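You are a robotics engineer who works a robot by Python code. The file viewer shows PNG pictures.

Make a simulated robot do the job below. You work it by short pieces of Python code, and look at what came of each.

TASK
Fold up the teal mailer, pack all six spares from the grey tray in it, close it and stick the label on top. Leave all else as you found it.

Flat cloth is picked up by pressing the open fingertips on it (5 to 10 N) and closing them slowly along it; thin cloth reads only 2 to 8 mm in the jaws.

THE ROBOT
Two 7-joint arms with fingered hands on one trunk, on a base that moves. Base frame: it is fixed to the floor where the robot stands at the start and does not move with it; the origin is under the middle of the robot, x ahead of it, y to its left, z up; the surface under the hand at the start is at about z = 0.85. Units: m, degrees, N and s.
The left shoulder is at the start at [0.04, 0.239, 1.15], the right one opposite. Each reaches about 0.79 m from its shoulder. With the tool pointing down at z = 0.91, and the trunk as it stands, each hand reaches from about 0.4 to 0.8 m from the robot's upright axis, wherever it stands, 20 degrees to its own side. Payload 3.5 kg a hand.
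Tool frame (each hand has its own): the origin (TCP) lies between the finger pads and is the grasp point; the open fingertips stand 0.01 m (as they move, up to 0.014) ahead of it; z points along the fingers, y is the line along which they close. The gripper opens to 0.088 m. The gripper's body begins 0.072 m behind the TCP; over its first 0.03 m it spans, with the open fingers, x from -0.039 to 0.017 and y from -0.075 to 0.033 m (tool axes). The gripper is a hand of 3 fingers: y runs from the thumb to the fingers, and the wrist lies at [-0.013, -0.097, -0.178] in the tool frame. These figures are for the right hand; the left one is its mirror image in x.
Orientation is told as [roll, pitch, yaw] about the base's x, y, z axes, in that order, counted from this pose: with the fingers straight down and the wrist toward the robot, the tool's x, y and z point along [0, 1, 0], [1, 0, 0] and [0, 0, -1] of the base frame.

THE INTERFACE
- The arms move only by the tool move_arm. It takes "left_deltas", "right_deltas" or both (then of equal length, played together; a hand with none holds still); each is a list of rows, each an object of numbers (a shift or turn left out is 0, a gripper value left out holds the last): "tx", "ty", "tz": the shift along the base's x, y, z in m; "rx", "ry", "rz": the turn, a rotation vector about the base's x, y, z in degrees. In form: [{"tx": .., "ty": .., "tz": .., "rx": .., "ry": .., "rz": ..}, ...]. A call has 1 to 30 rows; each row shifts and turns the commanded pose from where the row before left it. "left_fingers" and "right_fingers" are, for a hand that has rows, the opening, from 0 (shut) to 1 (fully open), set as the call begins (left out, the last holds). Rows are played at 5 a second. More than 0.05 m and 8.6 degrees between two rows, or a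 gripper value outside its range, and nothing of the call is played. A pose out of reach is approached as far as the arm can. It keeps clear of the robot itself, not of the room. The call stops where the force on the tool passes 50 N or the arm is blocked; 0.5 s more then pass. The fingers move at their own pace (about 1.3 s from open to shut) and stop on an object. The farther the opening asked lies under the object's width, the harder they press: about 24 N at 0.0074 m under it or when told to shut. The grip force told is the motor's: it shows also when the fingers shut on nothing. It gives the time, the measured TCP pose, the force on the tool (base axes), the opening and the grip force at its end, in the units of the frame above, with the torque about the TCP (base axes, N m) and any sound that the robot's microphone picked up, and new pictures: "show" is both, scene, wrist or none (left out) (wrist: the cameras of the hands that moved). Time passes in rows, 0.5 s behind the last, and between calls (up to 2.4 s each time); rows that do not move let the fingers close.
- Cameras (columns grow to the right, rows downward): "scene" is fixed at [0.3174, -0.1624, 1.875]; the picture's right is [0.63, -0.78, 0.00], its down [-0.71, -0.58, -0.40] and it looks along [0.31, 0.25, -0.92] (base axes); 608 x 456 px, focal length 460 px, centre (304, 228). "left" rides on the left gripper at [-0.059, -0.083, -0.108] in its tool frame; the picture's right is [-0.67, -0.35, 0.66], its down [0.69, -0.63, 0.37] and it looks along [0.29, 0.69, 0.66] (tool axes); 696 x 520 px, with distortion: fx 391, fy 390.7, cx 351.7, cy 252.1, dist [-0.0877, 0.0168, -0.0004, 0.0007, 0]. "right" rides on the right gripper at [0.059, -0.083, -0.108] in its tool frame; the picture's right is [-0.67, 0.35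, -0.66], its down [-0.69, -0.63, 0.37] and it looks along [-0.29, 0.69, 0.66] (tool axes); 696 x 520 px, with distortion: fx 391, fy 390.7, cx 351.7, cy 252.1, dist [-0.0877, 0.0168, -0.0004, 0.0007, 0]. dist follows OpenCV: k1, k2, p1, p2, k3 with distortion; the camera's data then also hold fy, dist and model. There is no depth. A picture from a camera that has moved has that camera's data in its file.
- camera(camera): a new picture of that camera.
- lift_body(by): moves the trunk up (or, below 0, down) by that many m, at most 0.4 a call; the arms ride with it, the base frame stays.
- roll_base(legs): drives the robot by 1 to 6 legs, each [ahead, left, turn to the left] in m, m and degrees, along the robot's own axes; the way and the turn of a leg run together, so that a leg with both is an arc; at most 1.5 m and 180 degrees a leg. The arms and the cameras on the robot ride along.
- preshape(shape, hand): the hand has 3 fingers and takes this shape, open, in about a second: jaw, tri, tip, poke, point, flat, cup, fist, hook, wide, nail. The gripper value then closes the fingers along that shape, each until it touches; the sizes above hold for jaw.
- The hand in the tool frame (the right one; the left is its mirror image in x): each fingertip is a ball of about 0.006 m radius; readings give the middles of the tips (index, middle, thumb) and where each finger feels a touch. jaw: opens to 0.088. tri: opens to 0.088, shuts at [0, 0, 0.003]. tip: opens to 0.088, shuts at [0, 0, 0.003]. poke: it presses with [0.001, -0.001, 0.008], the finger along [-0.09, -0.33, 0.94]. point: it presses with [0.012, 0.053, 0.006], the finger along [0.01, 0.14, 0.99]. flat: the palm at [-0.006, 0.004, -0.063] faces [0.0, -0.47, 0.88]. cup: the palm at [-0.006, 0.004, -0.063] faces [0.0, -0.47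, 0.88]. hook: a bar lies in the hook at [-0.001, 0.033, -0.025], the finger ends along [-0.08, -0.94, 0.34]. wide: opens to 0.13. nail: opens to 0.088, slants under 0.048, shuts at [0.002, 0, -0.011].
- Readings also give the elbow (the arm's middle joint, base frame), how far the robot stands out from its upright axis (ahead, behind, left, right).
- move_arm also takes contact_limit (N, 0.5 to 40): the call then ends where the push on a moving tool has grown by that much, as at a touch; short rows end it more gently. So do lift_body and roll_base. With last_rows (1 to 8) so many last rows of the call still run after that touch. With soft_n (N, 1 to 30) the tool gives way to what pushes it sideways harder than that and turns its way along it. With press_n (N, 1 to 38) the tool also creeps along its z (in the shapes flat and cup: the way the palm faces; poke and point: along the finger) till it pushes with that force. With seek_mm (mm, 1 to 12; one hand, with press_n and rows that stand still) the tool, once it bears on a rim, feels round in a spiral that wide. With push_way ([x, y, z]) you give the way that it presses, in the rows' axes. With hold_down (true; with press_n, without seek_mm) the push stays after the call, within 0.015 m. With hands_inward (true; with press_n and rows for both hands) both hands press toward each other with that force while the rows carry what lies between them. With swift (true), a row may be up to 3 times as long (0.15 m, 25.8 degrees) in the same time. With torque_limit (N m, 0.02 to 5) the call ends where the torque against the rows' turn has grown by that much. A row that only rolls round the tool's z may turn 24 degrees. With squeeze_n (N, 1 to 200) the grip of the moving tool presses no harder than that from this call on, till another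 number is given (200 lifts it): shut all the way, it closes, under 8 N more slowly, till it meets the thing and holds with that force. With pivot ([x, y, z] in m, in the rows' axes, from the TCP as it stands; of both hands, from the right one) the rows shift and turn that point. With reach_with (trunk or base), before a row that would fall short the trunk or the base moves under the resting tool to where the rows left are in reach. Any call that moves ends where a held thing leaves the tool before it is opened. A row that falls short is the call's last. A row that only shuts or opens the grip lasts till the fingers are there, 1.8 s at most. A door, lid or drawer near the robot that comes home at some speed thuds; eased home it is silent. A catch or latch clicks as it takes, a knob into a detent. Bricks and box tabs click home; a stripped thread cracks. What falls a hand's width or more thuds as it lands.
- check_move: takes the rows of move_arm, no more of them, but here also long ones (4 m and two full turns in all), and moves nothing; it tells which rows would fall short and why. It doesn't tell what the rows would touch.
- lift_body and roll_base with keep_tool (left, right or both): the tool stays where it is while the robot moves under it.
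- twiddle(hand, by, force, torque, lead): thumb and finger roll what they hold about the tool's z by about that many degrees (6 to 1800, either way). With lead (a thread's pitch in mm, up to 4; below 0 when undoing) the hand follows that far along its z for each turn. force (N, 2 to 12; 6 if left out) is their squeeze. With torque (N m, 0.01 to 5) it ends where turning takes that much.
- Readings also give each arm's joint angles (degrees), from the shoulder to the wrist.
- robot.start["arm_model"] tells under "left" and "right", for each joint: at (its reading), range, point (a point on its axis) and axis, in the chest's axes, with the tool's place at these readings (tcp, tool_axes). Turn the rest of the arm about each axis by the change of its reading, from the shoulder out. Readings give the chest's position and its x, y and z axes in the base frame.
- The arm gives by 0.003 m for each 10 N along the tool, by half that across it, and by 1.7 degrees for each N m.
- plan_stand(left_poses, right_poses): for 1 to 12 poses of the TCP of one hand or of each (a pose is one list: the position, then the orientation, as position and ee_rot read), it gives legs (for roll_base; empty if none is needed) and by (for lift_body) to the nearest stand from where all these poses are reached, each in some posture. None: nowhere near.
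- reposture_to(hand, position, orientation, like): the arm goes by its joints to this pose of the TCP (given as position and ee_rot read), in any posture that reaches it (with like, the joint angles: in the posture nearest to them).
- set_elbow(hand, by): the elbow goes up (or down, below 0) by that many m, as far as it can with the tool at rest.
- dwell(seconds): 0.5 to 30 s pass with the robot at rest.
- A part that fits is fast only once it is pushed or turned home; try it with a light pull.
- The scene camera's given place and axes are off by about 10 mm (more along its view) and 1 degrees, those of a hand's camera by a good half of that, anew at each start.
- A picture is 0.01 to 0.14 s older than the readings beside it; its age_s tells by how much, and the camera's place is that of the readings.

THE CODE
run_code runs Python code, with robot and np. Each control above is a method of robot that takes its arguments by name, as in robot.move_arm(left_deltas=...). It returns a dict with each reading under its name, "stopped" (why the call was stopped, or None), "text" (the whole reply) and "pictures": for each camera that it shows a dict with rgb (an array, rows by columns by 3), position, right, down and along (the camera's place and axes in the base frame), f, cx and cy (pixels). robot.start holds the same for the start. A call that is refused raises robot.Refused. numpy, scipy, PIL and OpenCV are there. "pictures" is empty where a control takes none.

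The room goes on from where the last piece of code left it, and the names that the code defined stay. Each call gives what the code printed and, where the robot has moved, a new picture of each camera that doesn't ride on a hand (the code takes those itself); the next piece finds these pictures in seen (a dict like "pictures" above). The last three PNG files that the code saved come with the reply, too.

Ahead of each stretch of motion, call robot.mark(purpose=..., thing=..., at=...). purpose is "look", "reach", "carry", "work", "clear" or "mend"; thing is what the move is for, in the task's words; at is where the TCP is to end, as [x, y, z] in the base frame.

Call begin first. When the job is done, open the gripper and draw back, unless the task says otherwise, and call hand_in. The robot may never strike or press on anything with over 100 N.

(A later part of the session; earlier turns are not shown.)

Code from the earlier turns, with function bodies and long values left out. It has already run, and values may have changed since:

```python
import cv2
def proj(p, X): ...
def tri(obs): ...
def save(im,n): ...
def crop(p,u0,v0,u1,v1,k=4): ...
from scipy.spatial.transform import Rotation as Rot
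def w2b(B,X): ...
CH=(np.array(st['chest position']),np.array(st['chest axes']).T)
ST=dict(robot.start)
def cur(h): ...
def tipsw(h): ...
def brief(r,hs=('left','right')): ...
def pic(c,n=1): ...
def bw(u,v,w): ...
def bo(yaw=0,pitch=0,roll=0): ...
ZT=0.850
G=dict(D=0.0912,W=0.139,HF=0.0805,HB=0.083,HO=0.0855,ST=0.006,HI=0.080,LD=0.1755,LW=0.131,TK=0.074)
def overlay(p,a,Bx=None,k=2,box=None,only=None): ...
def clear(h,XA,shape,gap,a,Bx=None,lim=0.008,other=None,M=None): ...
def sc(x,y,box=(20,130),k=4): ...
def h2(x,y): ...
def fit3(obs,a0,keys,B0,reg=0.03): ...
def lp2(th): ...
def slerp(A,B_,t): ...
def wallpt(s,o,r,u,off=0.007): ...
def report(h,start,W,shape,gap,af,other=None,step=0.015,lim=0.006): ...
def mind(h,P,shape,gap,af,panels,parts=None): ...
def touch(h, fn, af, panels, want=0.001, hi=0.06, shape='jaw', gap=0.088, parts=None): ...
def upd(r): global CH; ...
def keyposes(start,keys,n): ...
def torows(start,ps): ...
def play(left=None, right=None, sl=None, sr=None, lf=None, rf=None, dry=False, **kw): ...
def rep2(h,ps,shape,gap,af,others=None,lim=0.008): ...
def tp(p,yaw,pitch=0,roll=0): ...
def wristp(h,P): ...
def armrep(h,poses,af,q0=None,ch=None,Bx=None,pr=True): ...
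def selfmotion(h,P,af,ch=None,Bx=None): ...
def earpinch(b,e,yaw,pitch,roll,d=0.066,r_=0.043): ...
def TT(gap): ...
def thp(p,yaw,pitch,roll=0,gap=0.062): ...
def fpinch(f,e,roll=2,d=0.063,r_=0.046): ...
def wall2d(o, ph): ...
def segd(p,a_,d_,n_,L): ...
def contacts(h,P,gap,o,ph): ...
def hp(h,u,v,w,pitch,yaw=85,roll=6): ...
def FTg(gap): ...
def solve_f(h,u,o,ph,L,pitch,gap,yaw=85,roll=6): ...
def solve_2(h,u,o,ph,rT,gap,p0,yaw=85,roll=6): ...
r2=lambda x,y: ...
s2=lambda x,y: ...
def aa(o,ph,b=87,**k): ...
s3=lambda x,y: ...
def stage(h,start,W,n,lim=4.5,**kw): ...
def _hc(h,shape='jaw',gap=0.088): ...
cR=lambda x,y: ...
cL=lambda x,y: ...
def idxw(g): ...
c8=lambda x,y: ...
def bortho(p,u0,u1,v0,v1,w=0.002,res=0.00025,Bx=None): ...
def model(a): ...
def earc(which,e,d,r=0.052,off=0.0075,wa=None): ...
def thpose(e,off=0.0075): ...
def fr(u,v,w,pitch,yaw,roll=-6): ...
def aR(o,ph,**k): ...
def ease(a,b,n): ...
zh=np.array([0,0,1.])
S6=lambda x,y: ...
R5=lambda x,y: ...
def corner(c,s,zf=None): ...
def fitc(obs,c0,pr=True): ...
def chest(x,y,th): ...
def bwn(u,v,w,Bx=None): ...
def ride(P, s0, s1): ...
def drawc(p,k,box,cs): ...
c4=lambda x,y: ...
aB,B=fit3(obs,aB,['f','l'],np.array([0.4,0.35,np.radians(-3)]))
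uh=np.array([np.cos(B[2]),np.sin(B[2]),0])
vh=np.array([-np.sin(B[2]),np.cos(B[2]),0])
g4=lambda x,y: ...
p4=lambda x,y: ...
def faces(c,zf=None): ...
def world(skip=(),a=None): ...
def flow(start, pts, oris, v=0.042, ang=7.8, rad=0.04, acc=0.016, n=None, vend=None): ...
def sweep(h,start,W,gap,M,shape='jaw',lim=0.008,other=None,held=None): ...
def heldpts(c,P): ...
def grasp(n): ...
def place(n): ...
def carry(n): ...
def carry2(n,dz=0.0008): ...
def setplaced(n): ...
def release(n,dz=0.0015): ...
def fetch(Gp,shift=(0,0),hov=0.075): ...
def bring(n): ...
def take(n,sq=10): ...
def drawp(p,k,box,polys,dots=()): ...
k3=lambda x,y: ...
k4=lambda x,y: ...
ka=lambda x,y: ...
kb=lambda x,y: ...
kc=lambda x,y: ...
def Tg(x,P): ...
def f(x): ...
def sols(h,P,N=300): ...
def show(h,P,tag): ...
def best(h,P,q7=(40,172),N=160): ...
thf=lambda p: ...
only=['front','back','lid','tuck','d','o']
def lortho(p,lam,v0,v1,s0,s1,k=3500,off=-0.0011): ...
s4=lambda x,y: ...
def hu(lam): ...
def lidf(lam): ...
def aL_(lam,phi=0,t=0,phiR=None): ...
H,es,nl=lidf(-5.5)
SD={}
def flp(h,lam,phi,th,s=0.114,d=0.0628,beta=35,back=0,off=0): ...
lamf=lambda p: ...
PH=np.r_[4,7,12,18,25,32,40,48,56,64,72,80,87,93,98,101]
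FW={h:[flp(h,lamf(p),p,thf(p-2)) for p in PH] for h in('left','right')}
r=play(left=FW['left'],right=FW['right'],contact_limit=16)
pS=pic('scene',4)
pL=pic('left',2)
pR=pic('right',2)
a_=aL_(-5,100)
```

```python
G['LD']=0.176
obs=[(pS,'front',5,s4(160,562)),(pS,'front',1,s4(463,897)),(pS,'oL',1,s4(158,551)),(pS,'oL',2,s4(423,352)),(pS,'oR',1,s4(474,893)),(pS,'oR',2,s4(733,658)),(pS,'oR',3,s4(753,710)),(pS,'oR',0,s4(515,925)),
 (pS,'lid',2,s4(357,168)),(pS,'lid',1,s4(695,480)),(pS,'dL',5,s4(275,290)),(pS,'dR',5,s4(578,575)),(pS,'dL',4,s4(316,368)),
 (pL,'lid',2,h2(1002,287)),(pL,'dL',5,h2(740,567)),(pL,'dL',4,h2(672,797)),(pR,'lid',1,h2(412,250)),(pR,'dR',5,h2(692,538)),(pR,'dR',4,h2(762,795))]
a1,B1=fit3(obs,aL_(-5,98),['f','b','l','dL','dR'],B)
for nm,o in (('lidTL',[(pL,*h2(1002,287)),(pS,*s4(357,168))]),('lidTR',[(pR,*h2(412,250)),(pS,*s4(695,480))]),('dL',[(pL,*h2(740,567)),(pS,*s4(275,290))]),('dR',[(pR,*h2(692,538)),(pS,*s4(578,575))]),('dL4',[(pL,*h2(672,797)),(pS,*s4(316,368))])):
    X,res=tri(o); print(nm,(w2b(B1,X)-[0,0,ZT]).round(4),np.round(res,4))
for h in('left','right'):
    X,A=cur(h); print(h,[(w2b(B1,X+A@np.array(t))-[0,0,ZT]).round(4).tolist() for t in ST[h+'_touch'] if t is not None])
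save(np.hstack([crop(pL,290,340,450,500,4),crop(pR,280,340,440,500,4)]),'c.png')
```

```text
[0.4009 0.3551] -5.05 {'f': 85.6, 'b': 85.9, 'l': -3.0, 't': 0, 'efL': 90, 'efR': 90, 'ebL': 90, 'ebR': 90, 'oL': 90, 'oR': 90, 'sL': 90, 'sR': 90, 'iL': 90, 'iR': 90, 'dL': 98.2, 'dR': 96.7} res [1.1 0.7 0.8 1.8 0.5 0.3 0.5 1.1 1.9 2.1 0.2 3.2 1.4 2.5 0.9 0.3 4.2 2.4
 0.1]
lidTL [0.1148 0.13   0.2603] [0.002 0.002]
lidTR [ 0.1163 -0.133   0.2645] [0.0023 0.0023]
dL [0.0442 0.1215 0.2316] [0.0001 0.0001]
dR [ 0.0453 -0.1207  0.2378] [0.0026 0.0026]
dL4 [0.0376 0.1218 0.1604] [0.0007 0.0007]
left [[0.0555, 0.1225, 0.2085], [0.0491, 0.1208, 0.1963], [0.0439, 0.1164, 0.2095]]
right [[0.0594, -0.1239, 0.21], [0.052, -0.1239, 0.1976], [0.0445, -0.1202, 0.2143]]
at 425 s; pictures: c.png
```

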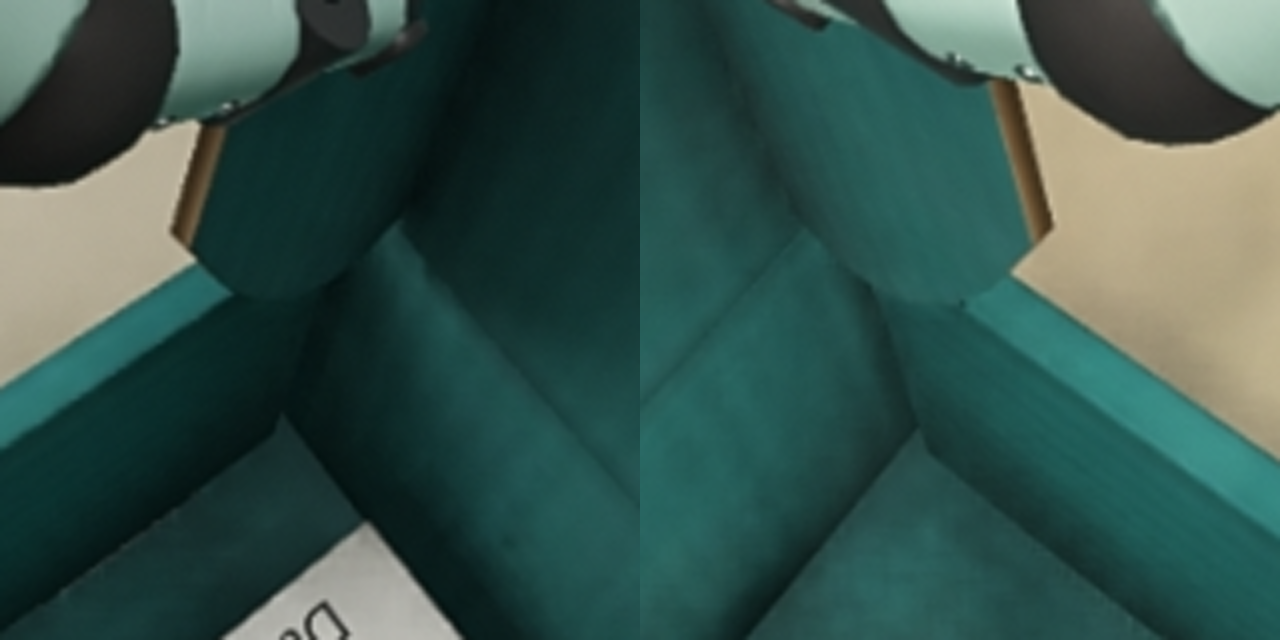

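```python
B=B1.copy(); uh=np.array([np.cos(B[2]),np.sin(B[2]),0]); vh=np.array([-np.sin(B[2]),np.cos(B[2]),0])
def hu(lam): return float(np.interp(lam,[-7,14],[0.097,0.092]))
lam0=-7; LM=np.r_[-5,-1,5,12,19,26,33,39,43,45]; CW={}
for h in('left','right'):
    X,A=cur(h); T=tipsw(h); c=(T[:2].mean(0)+T[2])/2; ct=A.T@(c-X); H0,es0,nl0=lidf(lam0)
    s_,n_,v_=(c-H0)@es0,(c-H0)@nl0,(c-H0)@vh; print(h,round(s_,4),round(n_,4),round(v_,4)); CW[h]=[]
    for l in LM:
        H,es,nl=lidf(l); f=min(1,(l-lam0)/12); An=Rot.from_rotvec(-vh*np.radians((l-lam0)*0.62)).as_matrix()@A
        ds=-0.0025*f if h=='right' else -0.0005*f
        CW[h].append((H+(s_+ds)*es+n_*nl+v_*vh-An@ct,An))
for i in (3,6,9):
    print(LM[i],{k:v for k,v in clear('left',CW['left'][i],'jaw',0.0,None,lim=0.015,other=('right',CW['right'][i],'jaw',0.0),M=world(a=aL_(LM[i],98))).items() if '/dL' not in k})
rl=torows(cur('left'),CW['left']); rr=torows(cur('right'),CW['right']); ck=robot.check_move(left_deltas=rl,right_deltas=rr)['text']; print(ck[:500])
if ck.startswith('every row'):
    robot.mark(purpose='work',thing='teal mailer, lid',at=CW['left'][-1][0].round(4).tolist())
    r=play(left=CW['left'],right=CW['right'],contact_limit=14)
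    print(r['left_elbow'],r['right_elbow'],r['left_fingertips'],r['right_fingertips'])
    pS=pic('scene',4); pL=pic('left',2); pR=pic('right',2); a_=aL_(45,98)
    save(overlay(pS,a_,B,4,(40,80,290,340),only=only),'s.png')
    save(overlay(pL,a_,B,2,(0,0,696,520),only=only),'l.png'); save(overlay(pR,a_,B,2,(0,0,696,520),only=only),'r.png')
```

```text
left 0.113 -0.0619 0.1196
right 0.1151 -0.0606 -0.1215
12 {}
33 {}
45 {}
every row is in reach
left fingertips at the last pose, as now bent (base frame): [[0.385, 0.478, 0.977], [0.38, 0.478, 0.962], [0.378, 0.468, 0.972]]
right fingertips at the last pose, as now bent (base frame): [[0.362, 0.234, 0.976], [0.36, 0.234, 0.961], [0.358, 0.246, 0.972]]
left rows 10 max step 0.017 4.3
right rows 10 max step 0.017 4.3
t 430.4 stopped: None
  left [0.376, 0.4794, 0.9738] [-81.8, -8.7, 67.8] F [-2.4, 7.8, 2.6] gap 0.0002 grip 15.5 q [16, 32, -37, 131, -23, -95, 173]
  right [0.3538, 0.2358, 0.9741] [81.7, -9.2, -77.8] F [-2.3, -6.2, 2.4] gap 0.0005 grip 15.6 q [26, 7, -51, 115, -34, -107, 173]
  | left_touch: [[-0.0066, 0.0032, 0.0048], [0.0054, -0.0011, 0.0085], [0.0016, -0.0081, -0.0032]]
  | right_touch: [[0.0107, 0.0061, 0.0073], [-0.0051, 0.0011, 0.009], [-0.0013, -0.006, -0.0033]]
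  | left joints allow a turn about the tool's z of: [190.0, -50.0]
  | right joints allow a turn about the tool's z of: [20.0, -260.0]
   miss left [-3.2 -1.8  1.5] 0.8
   miss right [-3.8  1.2  1.2] 0.6
[0.0333, 0.6904, 0.8831] [0.0252, 0.0643, 0.8607] [[-0.0049, 0.0051, 0.0044], [0.0091, 0.0019, 0.0038], [0.0011, -0.0087, 0.0024]] [[0.0067, 0.0075, 0.0042], [-0.0081, 0.0033, 0.0028], [0.0007, -0.0078, 0.0023]]
at 430 s; pictures: scene, s.png, l.png, r.png
```

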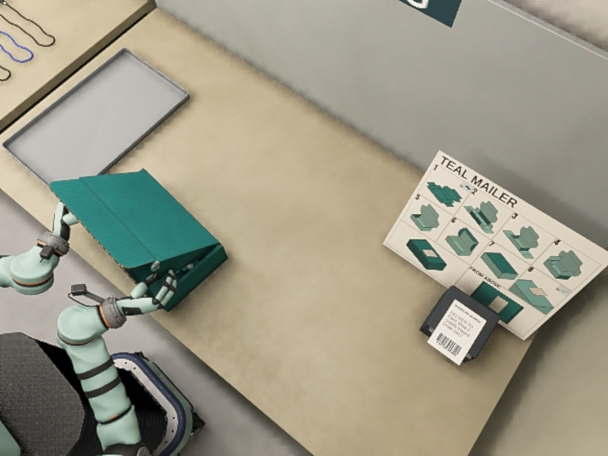

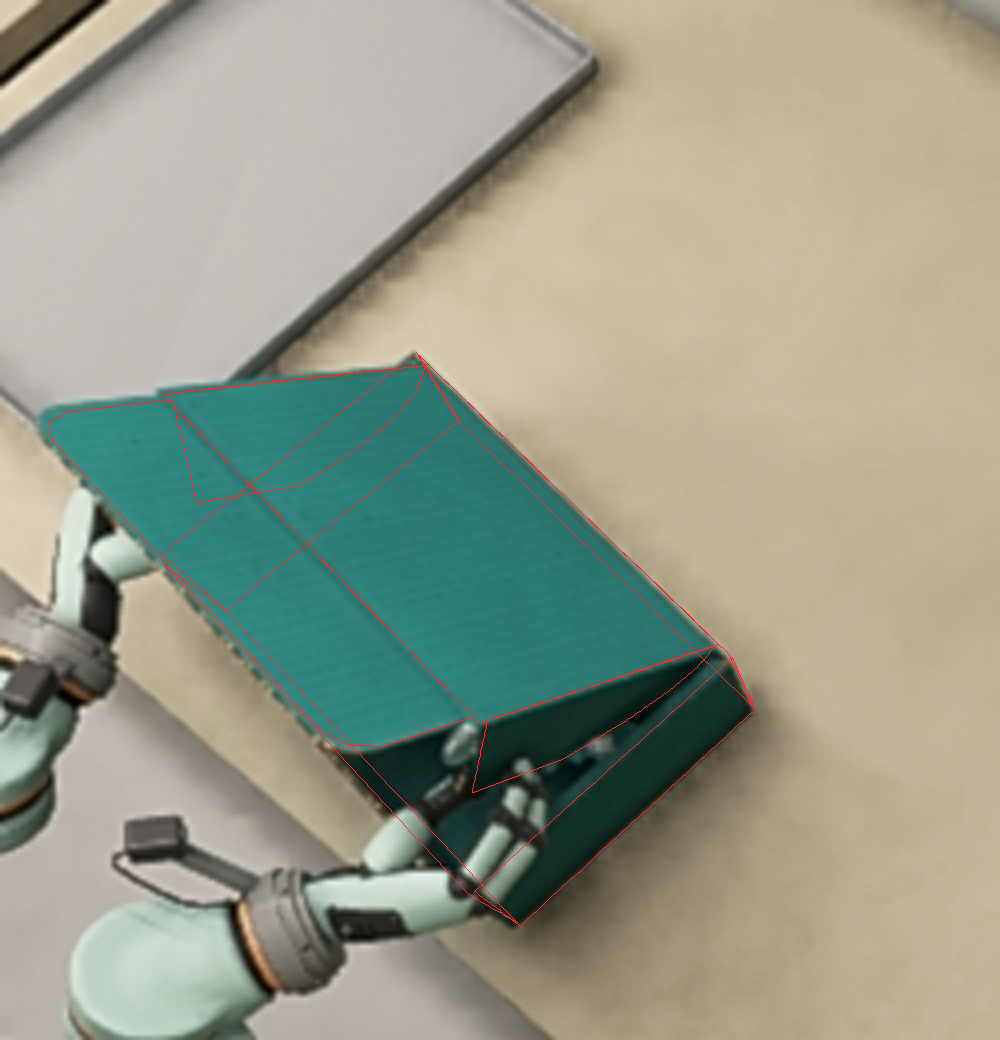

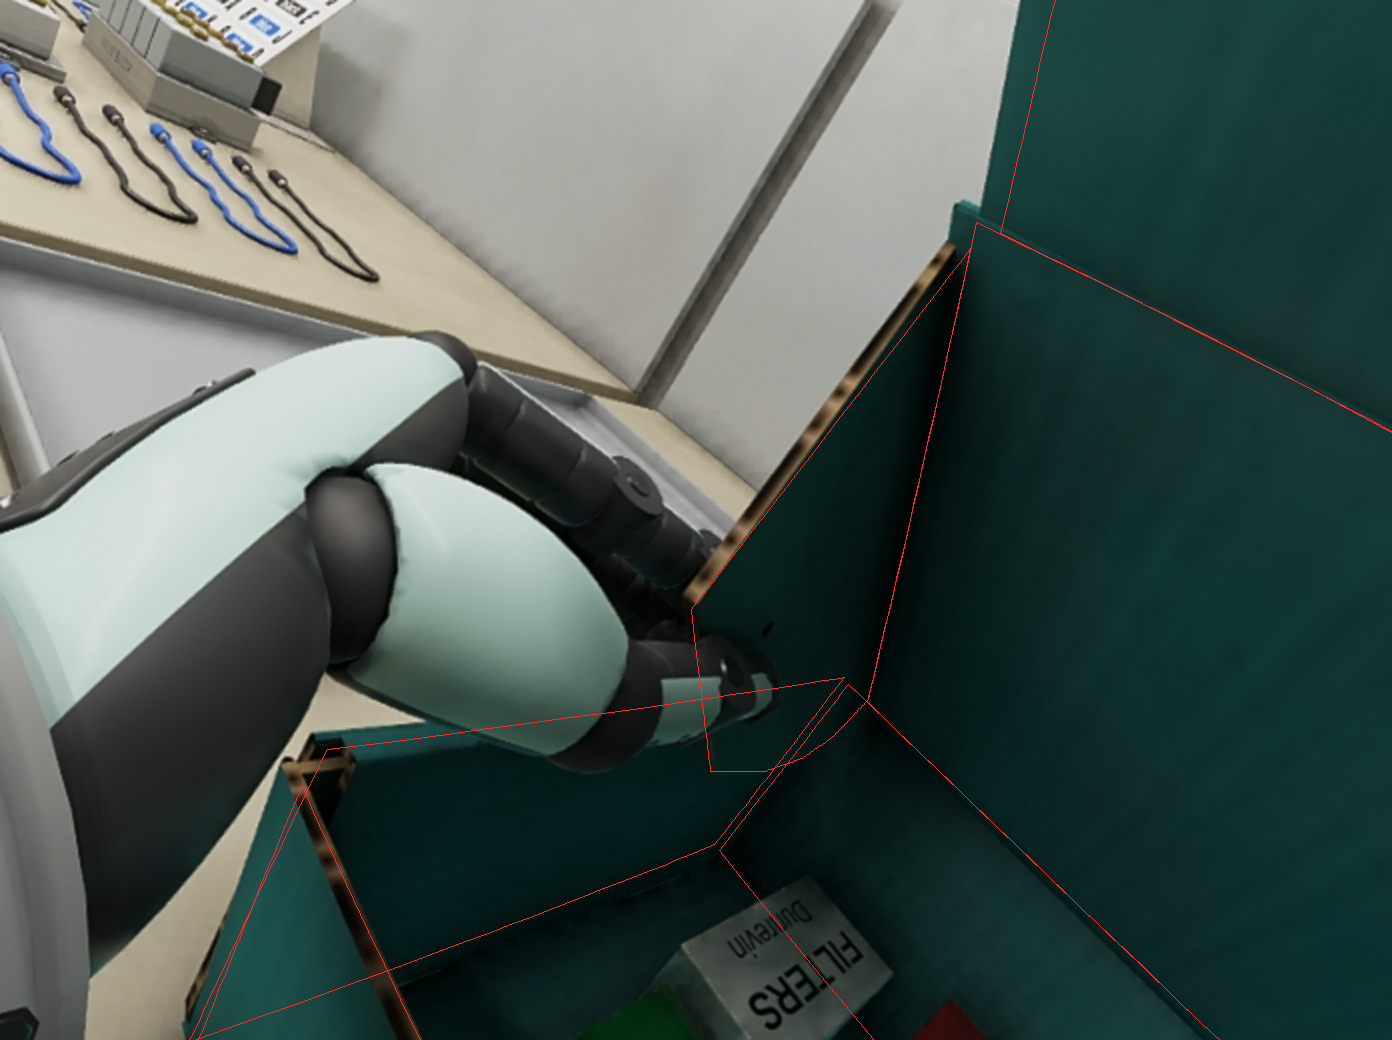

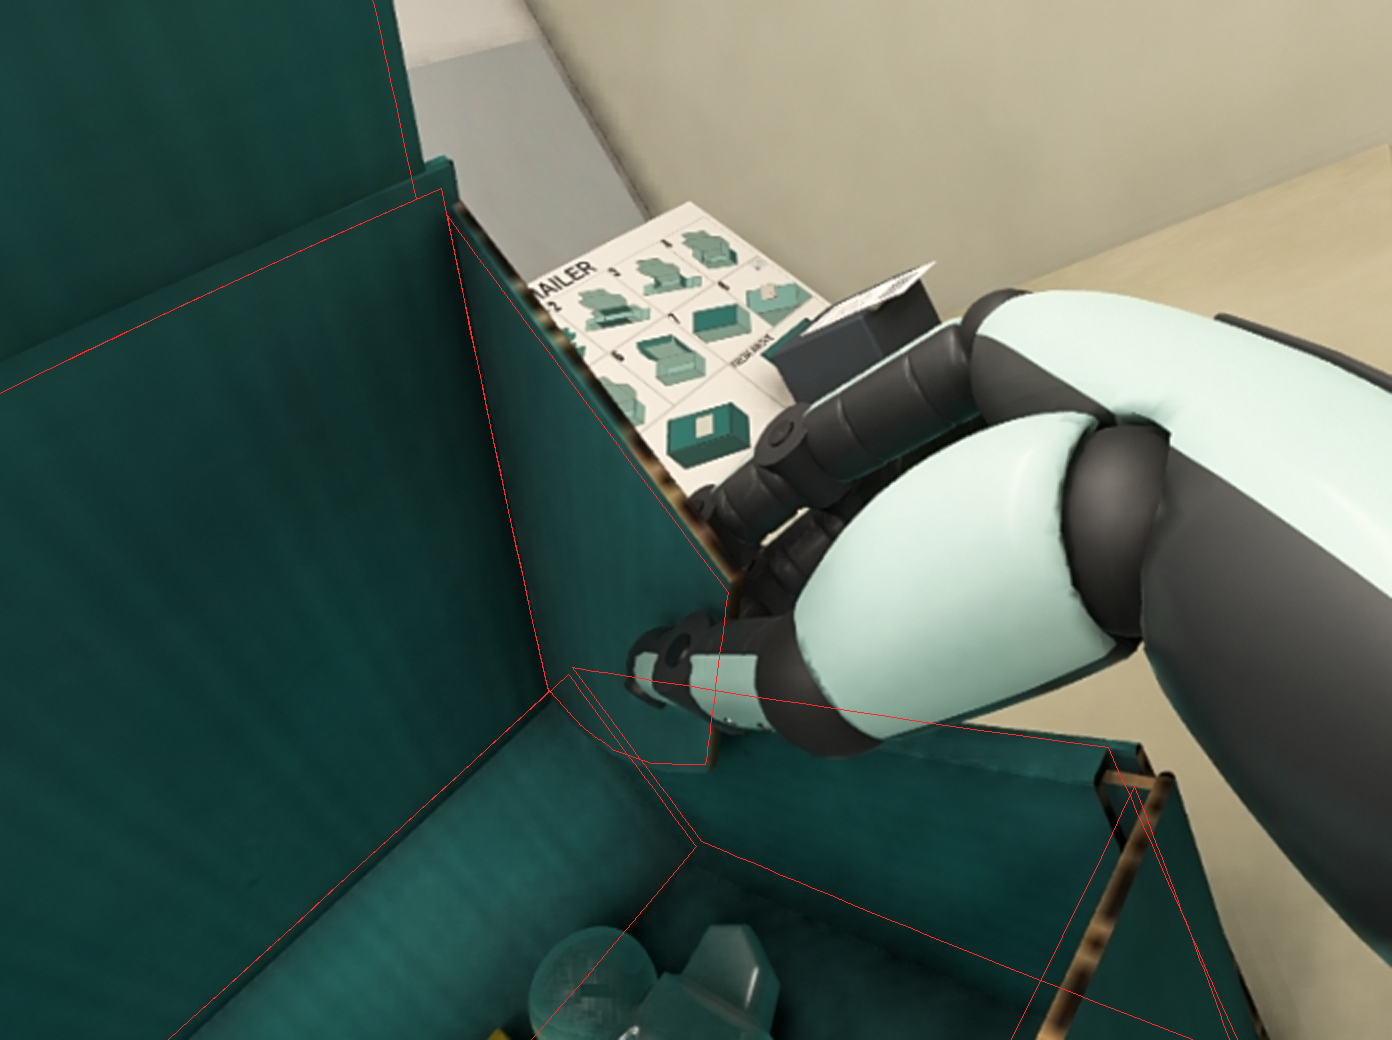

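```python
pRd=pR
def hu(lam): return float(np.interp(lam,[-7,20],[0.097,0.090]))
GT=0.035; FT=np.array([-0.002,GT/2+0.006,0.002])
def tk(lam,t,d,pitch,v=-0.035,off=0.0,yaw=10):
    H,es,nl=lidf(lam); tr=np.radians(t); et=es*np.cos(tr)-nl*np.sin(tr); nt=nl*np.cos(tr)+es*np.sin(tr)
    A=bo(yaw,pitch,0); return (H+G['LD']*es+d*et+(0.0071+off)*nt+v*vh-A@FT,A)
SR=cur('right'); SL=cur('left'); T0=tk(45.5,0,0.060,0,off=0.012)
p1=SR[0]-0.012*vh
WR=[(SR[0]-0.006*vh,SR[1]),(p1,SR[1])]+flow((p1,SR[1]),[p1-0.05*uh+0.006*zh,bw(-0.095,-0.20,0.20),bw(-0.09,-0.165,0.30),T0[0]+0.028*zh,T0[0]],[(0.12,SR[1]),(0.85,T0[1])],rad=[0.02,0.04,0.04,0.015],v=0.035,ang=8.2)
Lh=(SL[0]+0.014*vh,SL[1]); WL=[(SL[0]+0.007*vh,SL[1]),Lh]
M=world(a=aL_(45.5,88)); sweep('right',WR[1],WR[2:],GT,M,shape='wide',lim=0.016,other=('left',Lh,'jaw',0.0))
TT_=np.r_[0,7,16,26,36,46,56,66,76,85,93,99,103]; pf=lambda t:np.interp(t,[0,25,103],[0,0,-32]); df=lambda t:np.interp(t,[0,103],[0.060,0.053])
TW=[tk(45.5,t,df(t),pf(t)) for t in TT_]
for i in range(0,13,2):
    M=world(a=aL_(45.5,88,TT_[i])); print(TT_[i],clear('right',TW[i],'wide',GT,None,lim=0.008,other=('left',Lh,'jaw',0.0),M=M),'| L',{k:v for k,v in clear('left',Lh,'jaw',0.0,None,lim=0.012,M=M).items() if '/dL' not in k})
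play(left=WL,right=WR,dry=True)
rr=torows(SR,WR[1::2]+[WR[-1]]+TW); print(robot.check_move(right_deltas=rr)['text'][:300])
```

```text
rows 18 {'thm/dR': (12, 1), 'ttip/dR': (13, 1), 'itip/tuck': (12, 18), 'mtip/tuck': (13, 18)}
0 {'itip/tuck': 0, 'mtip/tuck': 1} | L {}
16 {'itip/tuck': 0, 'mtip/tuck': 1} | L {}
36 {'itip/tuck': 1, 'mtip/tuck': 0} | L {}
56 {'itip/tuck': 1, 'mtip/tuck': 0} | L {}
76 {'itip/tuck': 2, 'mtip/tuck': -1, 'mid/tuck': 8} | L {}
93 {'itip/tuck': 2, 'mtip/tuck': -1, 'mid/tuck': 6} | L {}
103 {'itip/tuck': 2, 'mtip/tuck': -1, 'mid/tuck': 4} | L {}
left rows 20 max step 0.007 0.0
right rows 20 max step 0.03 8.1
right hand would fall short: row 7, 8, 9, 10, 11, 12, 13, 14, 15, 16 (row 7: joint 4 at its end (1 is at the shoulder); short by 0.005 m and 2.0 degrees; another posture of the arm reaches the last pose; with reach_with the robot looks for a place from which the rows are in reach)
left fingertips at the last pose, as now bent (base frame): [[0.387, 0.493, 0.977], [0.383, 0.494, 0.963], [0.379, 0.483, 0.969]]
right fingertips at the last pose, as now bent (base frame): [[0.32, 0.336, 1.109], [0.317, 0.32, 1.11], [0.305, 0.327, 1.112]]
right hand would fall short: row 4, 5, 6, 7, 8, 9, 10, 11, 12, 13, 14, 15, 16, 17, 18, 19, 20 (row 4: joint 4 at its end (1 is at the shoulder); short by 0.025 m and 10.0 degrees; another posture of the arm reaches the last pose; with reach_with the robot looks for a place from which the rows are in
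at 430 s; pictures: scene
```

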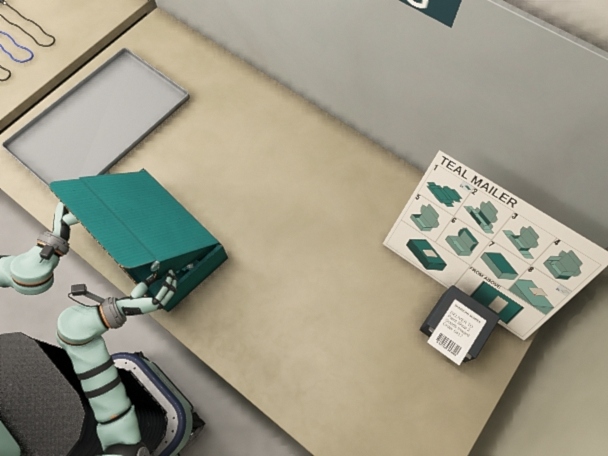

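```python
shR=CH[0]+CH[1]@np.array([0.026,-0.239,0.005]); shL=CH[0]+CH[1]@np.array([0.026,0.239,0.005])
WR=[(SR[0]-0.006*vh,SR[1]),(p1,SR[1])]+flow((p1,SR[1]),[p1-0.042*uh+0.002*zh-0.004*vh,bw(-0.062,-0.19,0.15),bw(-0.015,-0.195,0.235),bw(-0.035,-0.15,0.30),T0[0]+0.03*zh,T0[0]],[(0.13,SR[1]),(0.8,T0[1])],rad=[0.016,0.03,0.04,0.04,0.015],v=0.035,ang=8.3)
print([round(float(np.linalg.norm(wristp('right',P)-shR)),3) for P in WR])
M=world(a=aL_(45.5,88)); sweep('right',WR[1],WR[2:],GT,M,shape='wide',lim=0.016,other=('left',Lh,'jaw',0.0))
play(left=WL,right=WR,dry=True)
rr=torows(SR,WR[1::2]+[WR[-1]]+TW); print(robot.check_move(right_deltas=rr)['text'][:300])
```

```text
[0.376, 0.372, 0.363, 0.339, 0.312, 0.289, 0.275, 0.269, 0.271, 0.279, 0.292, 0.307, 0.324, 0.343, 0.363, 0.384, 0.405, 0.416, 0.42, 0.415, 0.412]
  rows 19 {'thm/dR': (11, 1), 'ttip/dR': (10, 3), 'itip/tuck': (12, 19), 'mtip/tuck': (13, 19)}
left rows 21 max step 0.007 0.0
right rows 21 max step 0.03 8.1
every row is in reach
left fingertips at the last pose, as now bent (base frame): [[0.387, 0.493, 0.977], [0.383, 0.494, 0.963], [0.379, 0.483, 0.969]]
right fingertips at the last pose, as now bent (base frame): [[0.32, 0.336, 1.109], [0.317, 0.321, 1.11], [0.305, 0.328, 1.111]]
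every row is in reach
right fingertips at the last pose, as now bent (base frame): [[0.319, 0.337, 1.004], [0.316, 0.321, 1.003], [0.305, 0.329, 0.998]]
at 430 s; pictures: scene
```

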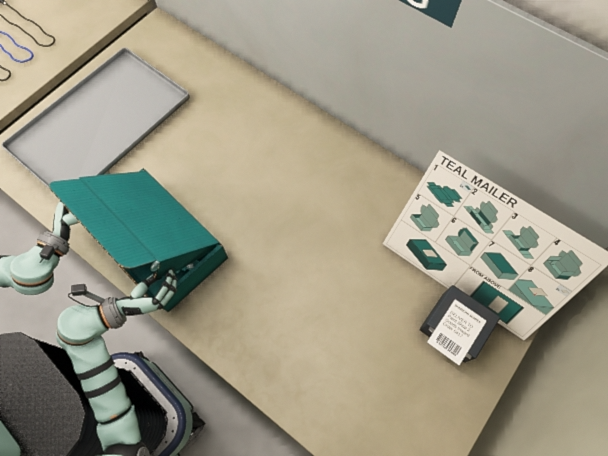

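```python
robot.mark(purpose='work',thing='teal mailer, dust flaps',at=Lh[0].round(4).tolist())
r=play(left=[(SL[0]+0.006*vh,SL[1]),(SL[0]+0.0135*vh,SL[1])],right=[(SR[0]-0.0055*vh,SR[1]),(SR[0]-0.012*vh,SR[1])])
SR=cur('right'); p1=SR[0]
WR=[(p1+1e-4*zh,SR[1])]+flow(SR,[p1-0.042*uh+0.002*zh-0.004*vh,bw(-0.062,-0.19,0.15),bw(-0.015,-0.195,0.235),bw(-0.035,-0.15,0.30),T0[0]+0.03*zh,T0[0]],[(0.13,SR[1]),(0.8,T0[1])],rad=[0.016,0.03,0.04,0.04,0.015],v=0.035,ang=8.3)
robot.mark(purpose='reach',thing='teal mailer, tuck flap',at=T0[0].round(4).tolist())
r=play(right=WR,rf=GT/0.13); brief(r,['left']); print(r['right_fingertips'])
pS=pic('scene',4); pL=pic('left',2); pR=pic('right',2); a_=aL_(45.5,88)
save(overlay(pS,a_,B,4,(20,120,270,380),only=only),'s.png')
save(overlay(pL,a_,B,2,(0,0,696,520),only=only),'l.png'); save(overlay(pR,a_,B,2,(0,0,696,520),only=only),'r.png')
```

```text
left rows 2 max step 0.007 0.0
right rows 2 max step 0.006 0.0
t 431.3 stopped: None
  left [0.3795, 0.4929, 0.9735] [-81.6, -8.7, 67.4] F [-2.3, 3.7, 3.2] gap 0.0002 grip 16.3 q [13, 33, -34, 132, -23, -90, 171]
  right [0.3543, 0.2253, 0.9734] [81.4, -9.2, -77.1] F [-0.5, -2.1, 0.8] gap 0.0014 grip 15.9 q [25, 9, -50, 117, -33, -106, 172]
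  | left_touch: [[-0.0057, 0.0011, 0.0044], [0.0078, -0.0018, 0.004], [0.002, -0.0049, 0.0014]]
  | right_touch: [[0.0028, 0.0008, 0.003], [-0.0037, -0.0009, 0.0071], [0.0, -0.0035, 0.001]]
  | left joints allow a turn about the tool's z of: [260.0, -60.0]
  | right joints allow a turn about the tool's z of: [20.0, -270.0]
   miss left [ 2.3  0.1 -0.3] 0.4
   miss right [ 1.6  1.5 -0.7] 0.7
right rows 20 max step 0.03 8.0
t 437.5 stopped: None
  right [0.3128, 0.3271, 1.1142] [-0.4, 0.2, 4.7] F [-0.4, -0.6, 0.2] gap 0.0333 grip 0.0 q [99, 30, -52, 111, 116, -139, 135]
  | left_touch: [[-0.007, -0.0008, 0.0037], [0.0071, -0.0021, 0.0058], [-0.0005, -0.0054, 0.0005]]
  | right joints allow a turn about the tool's z of: [70.0, -130.0]
   miss right [ 3.3  1.2 -2.3] 0.5
t 437.5 stopped: None
  left [0.38, 0.4918, 0.9728] [-81.5, -8.7, 67.4] F [1.2, 3.0, 2.6] gap 0.0002 grip 16.1 q [13, 33, -34, 132, -24, -90, 171]
  | left_touch: [[-0.007, -0.0008, 0.0037], [0.0071, -0.0021, 0.0058], [-0.0005, -0.0054, 0.0005]]
  | right joints allow a turn about the tool's z of: [70.0, -130.0]
[[0.0055, 0.0228, 0.0031], [-0.009, 0.0231, 0.0038], [0.0004, -0.0242, 0.0035]]
at 438 s; pictures: scene, s.png, l.png, r.png
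```

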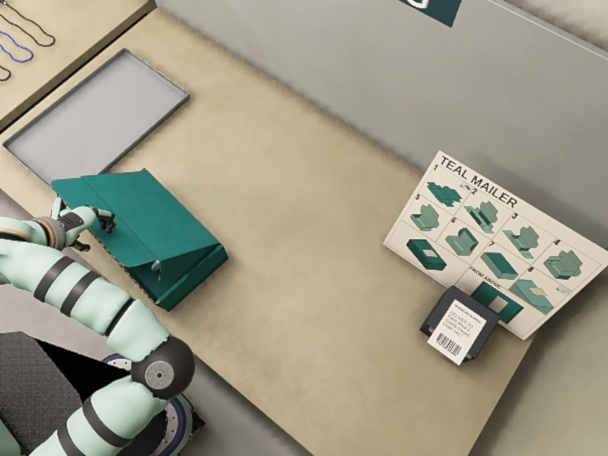

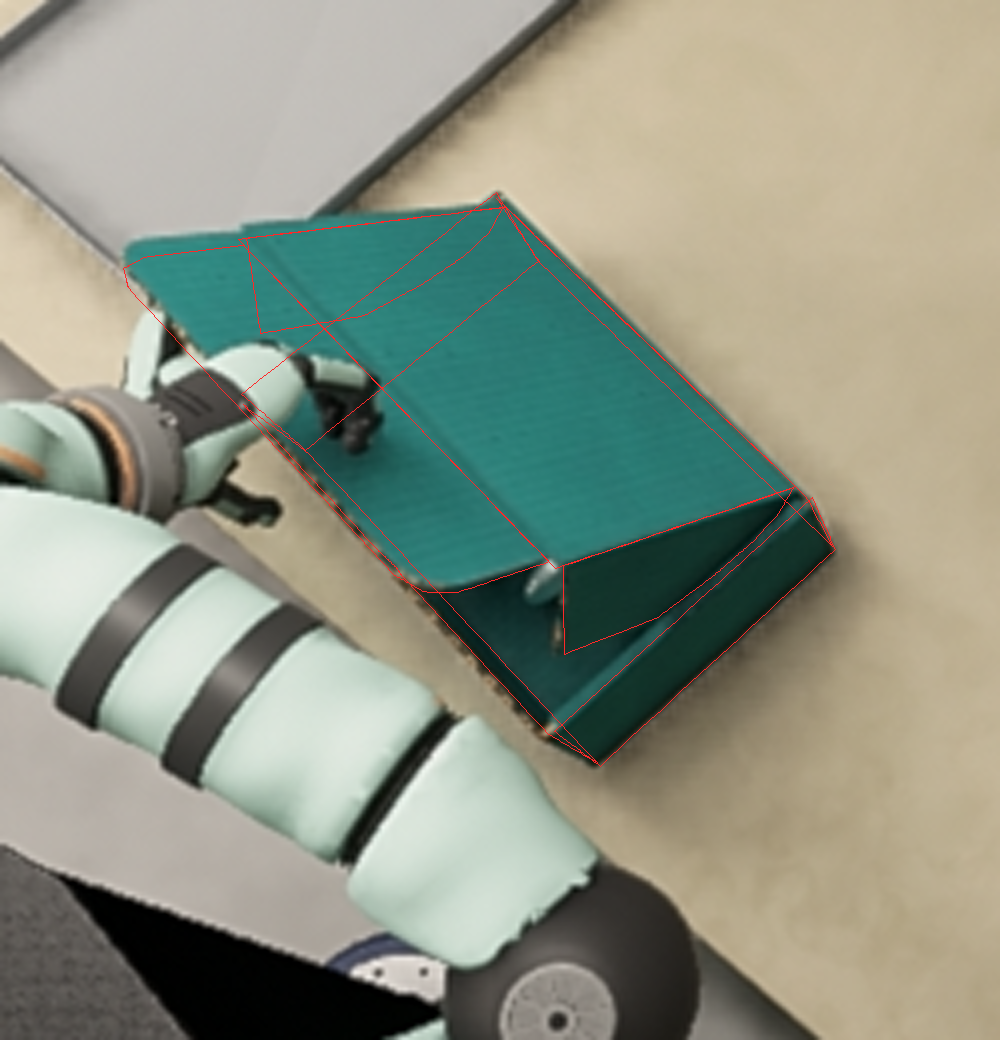

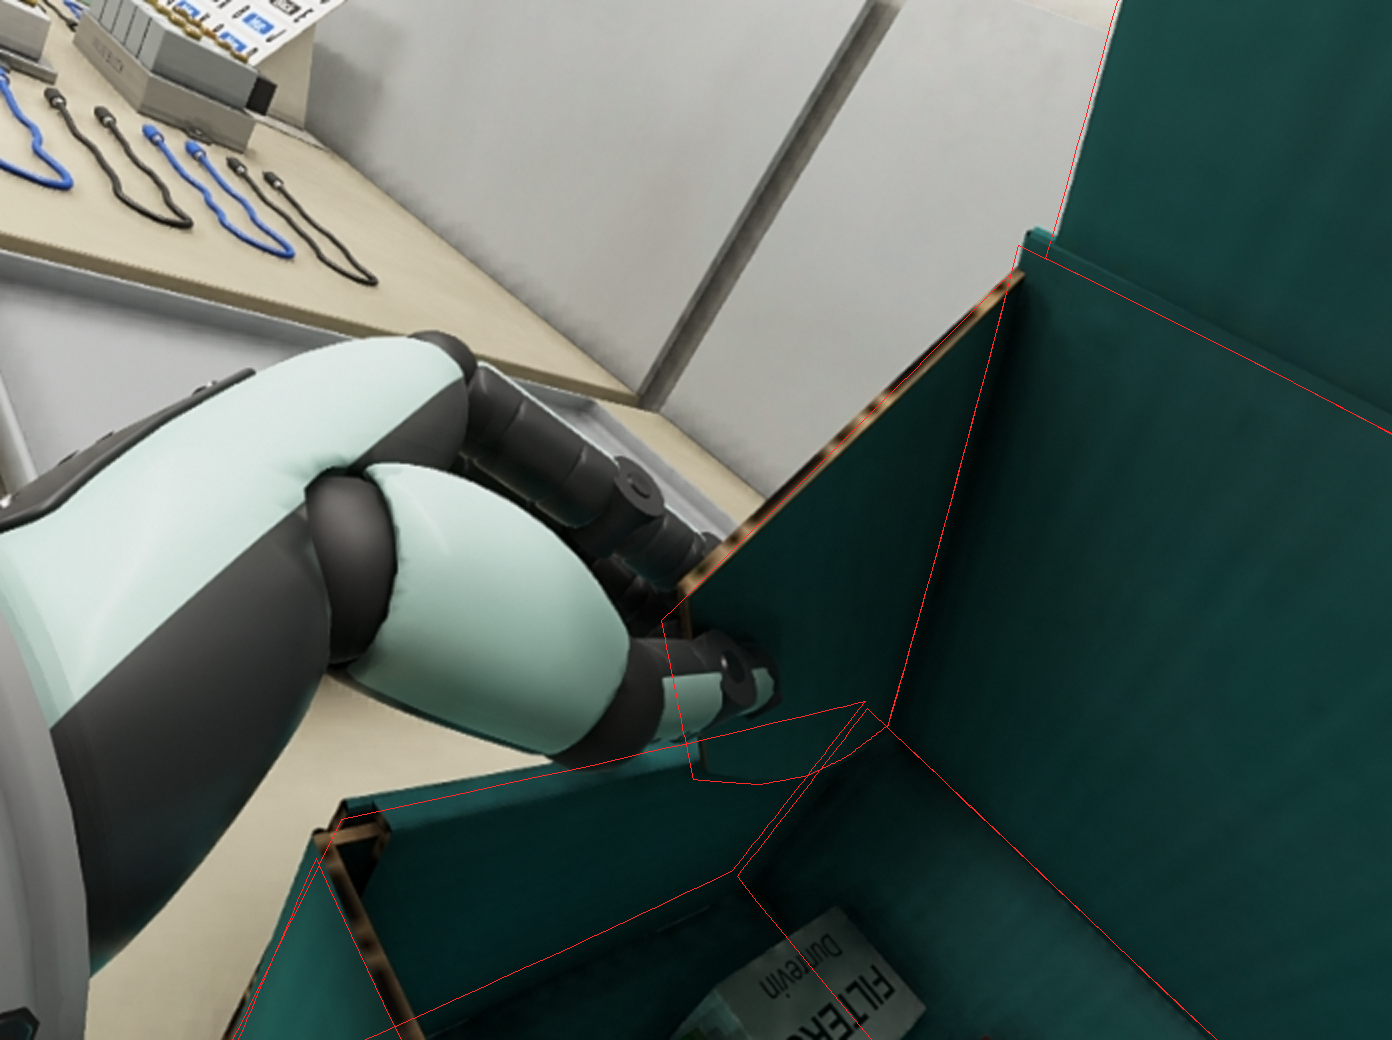

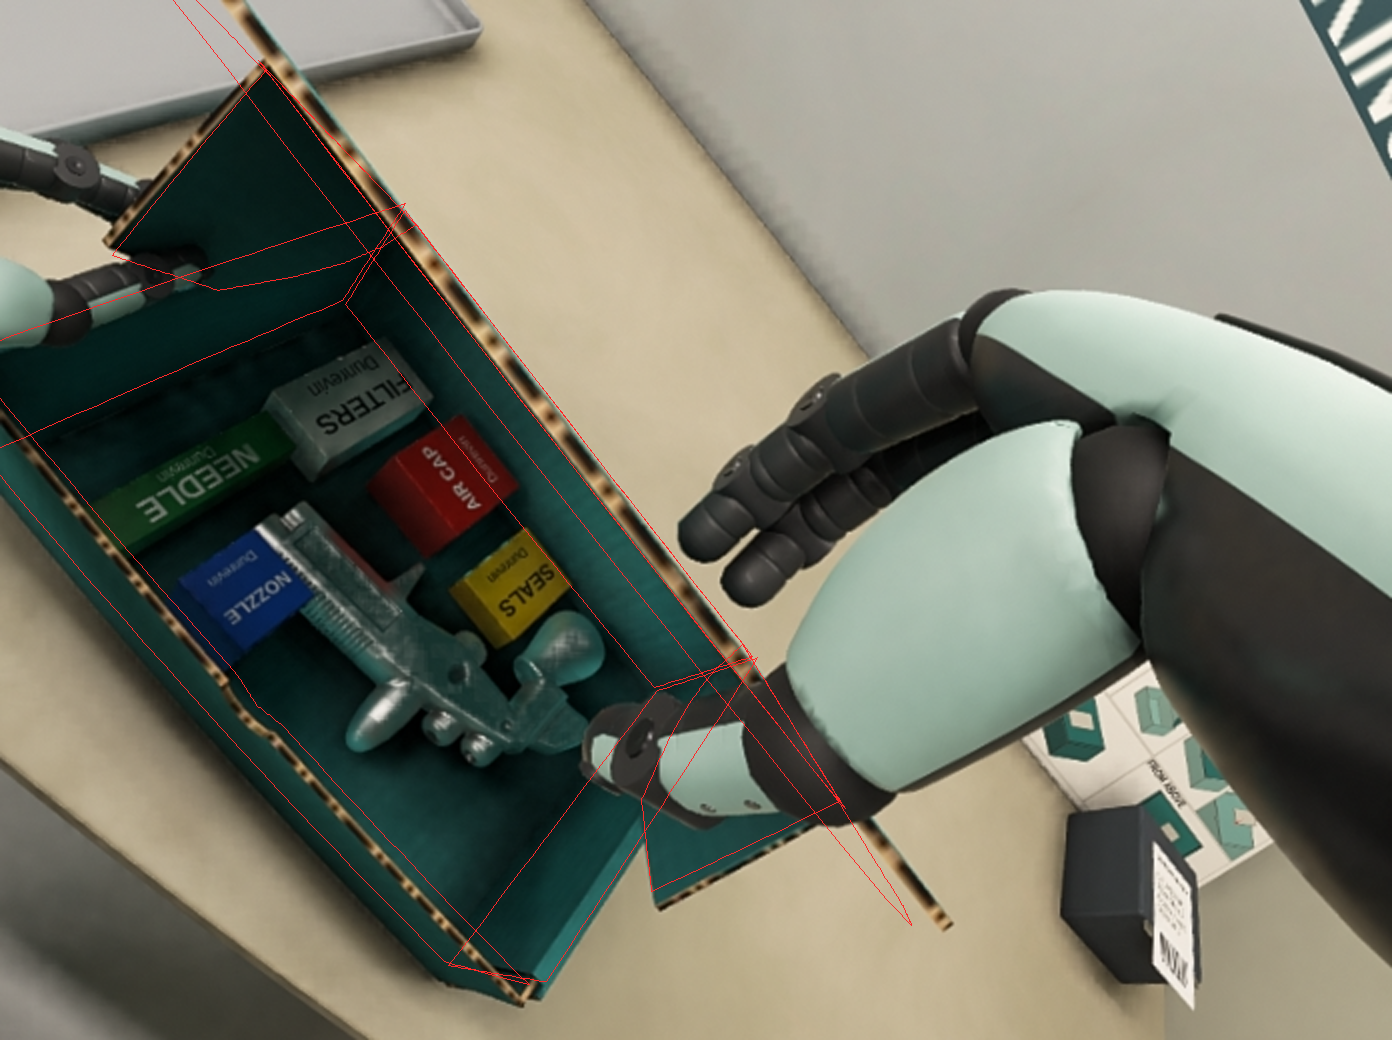

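```python
G['LD']=0.177; FT=np.array([-0.002,0.023,0.0035])
H,es,nl=lidf(44); c=tipsw('right')[:2].mean(0)-H; print('d',round(c@es-G['LD'],4),'off',round(c@nl,4))
TT_=np.r_[-3,3,10,18,27,36,45,54,63,72,80,88,94,99,103]; lf_=lambda t:np.interp(t,[0,30,103],[44,45.5,45])
TW=[tk(lf_(t),t,df(t),pf(t)) for t in TT_]
robot.mark(purpose='work',thing='teal mailer, tuck flap',at=TW[-1][0].round(4).tolist())
r=play(right=TW); brief(r,['left']); print(r['right_fingertips'])
pS=pic('scene',4); pL=pic('left',2); pR=pic('right',2); a_=aL_(45,88,103)
save(overlay(pS,a_,B,4,(20,120,270,380),only=only),'s.png')
save(overlay(pL,a_,B,2,(0,0,696,520),only=only),'l.png'); save(overlay(pR,a_,B,2,(0,0,696,520),only=only),'r.png')
```

```text
d 0.0549 off 0.0121
right rows 15 max step 0.011 3.7
t 441.0 stopped: None
  right [0.3066, 0.3254, 1.0105] [-0.3, -31.7, 5.3] F [-3.3, 0.8, 4.2] gap 0.035 grip 0.1 q [87, 28, -77, 131, 68, -142, 153]
  | left_touch: [[-0.0048, -0.0015, 0.0037], [0.0086, -0.003, 0.0046], [0.0012, -0.0047, 0.0022]]
  | right_touch: [-, [-0.0125, 0.0249, 0.0086], -]
  | right joints allow a turn about the tool's z of: [10.0, -100.0]
   miss right [-0.8 -1.1  0.2] 0.4
t 441.0 stopped: None
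  left [0.3816, 0.4919, 0.9712] [-81.0, -8.8, 67.3] F [1.8, 0.9, -2.2] gap 0.0002 grip 16.1 q [13, 33, -34, 132, -23, -90, 170]
  | left_touch: [[-0.0048, -0.0015, 0.0037], [0.0086, -0.003, 0.0046], [0.0012, -0.0047, 0.0022]]
  | right_touch: [-, [-0.0125, 0.0249, 0.0086], -]
  | right joints allow a turn about the tool's z of: [10.0, -100.0]
[[0.0055, 0.0228, 0.0031], [-0.0091, 0.0255, 0.0027], [-0.0008, -0.0254, 0.0027]]
at 441 s; pictures: scene, s.png, l.png, r.png
```

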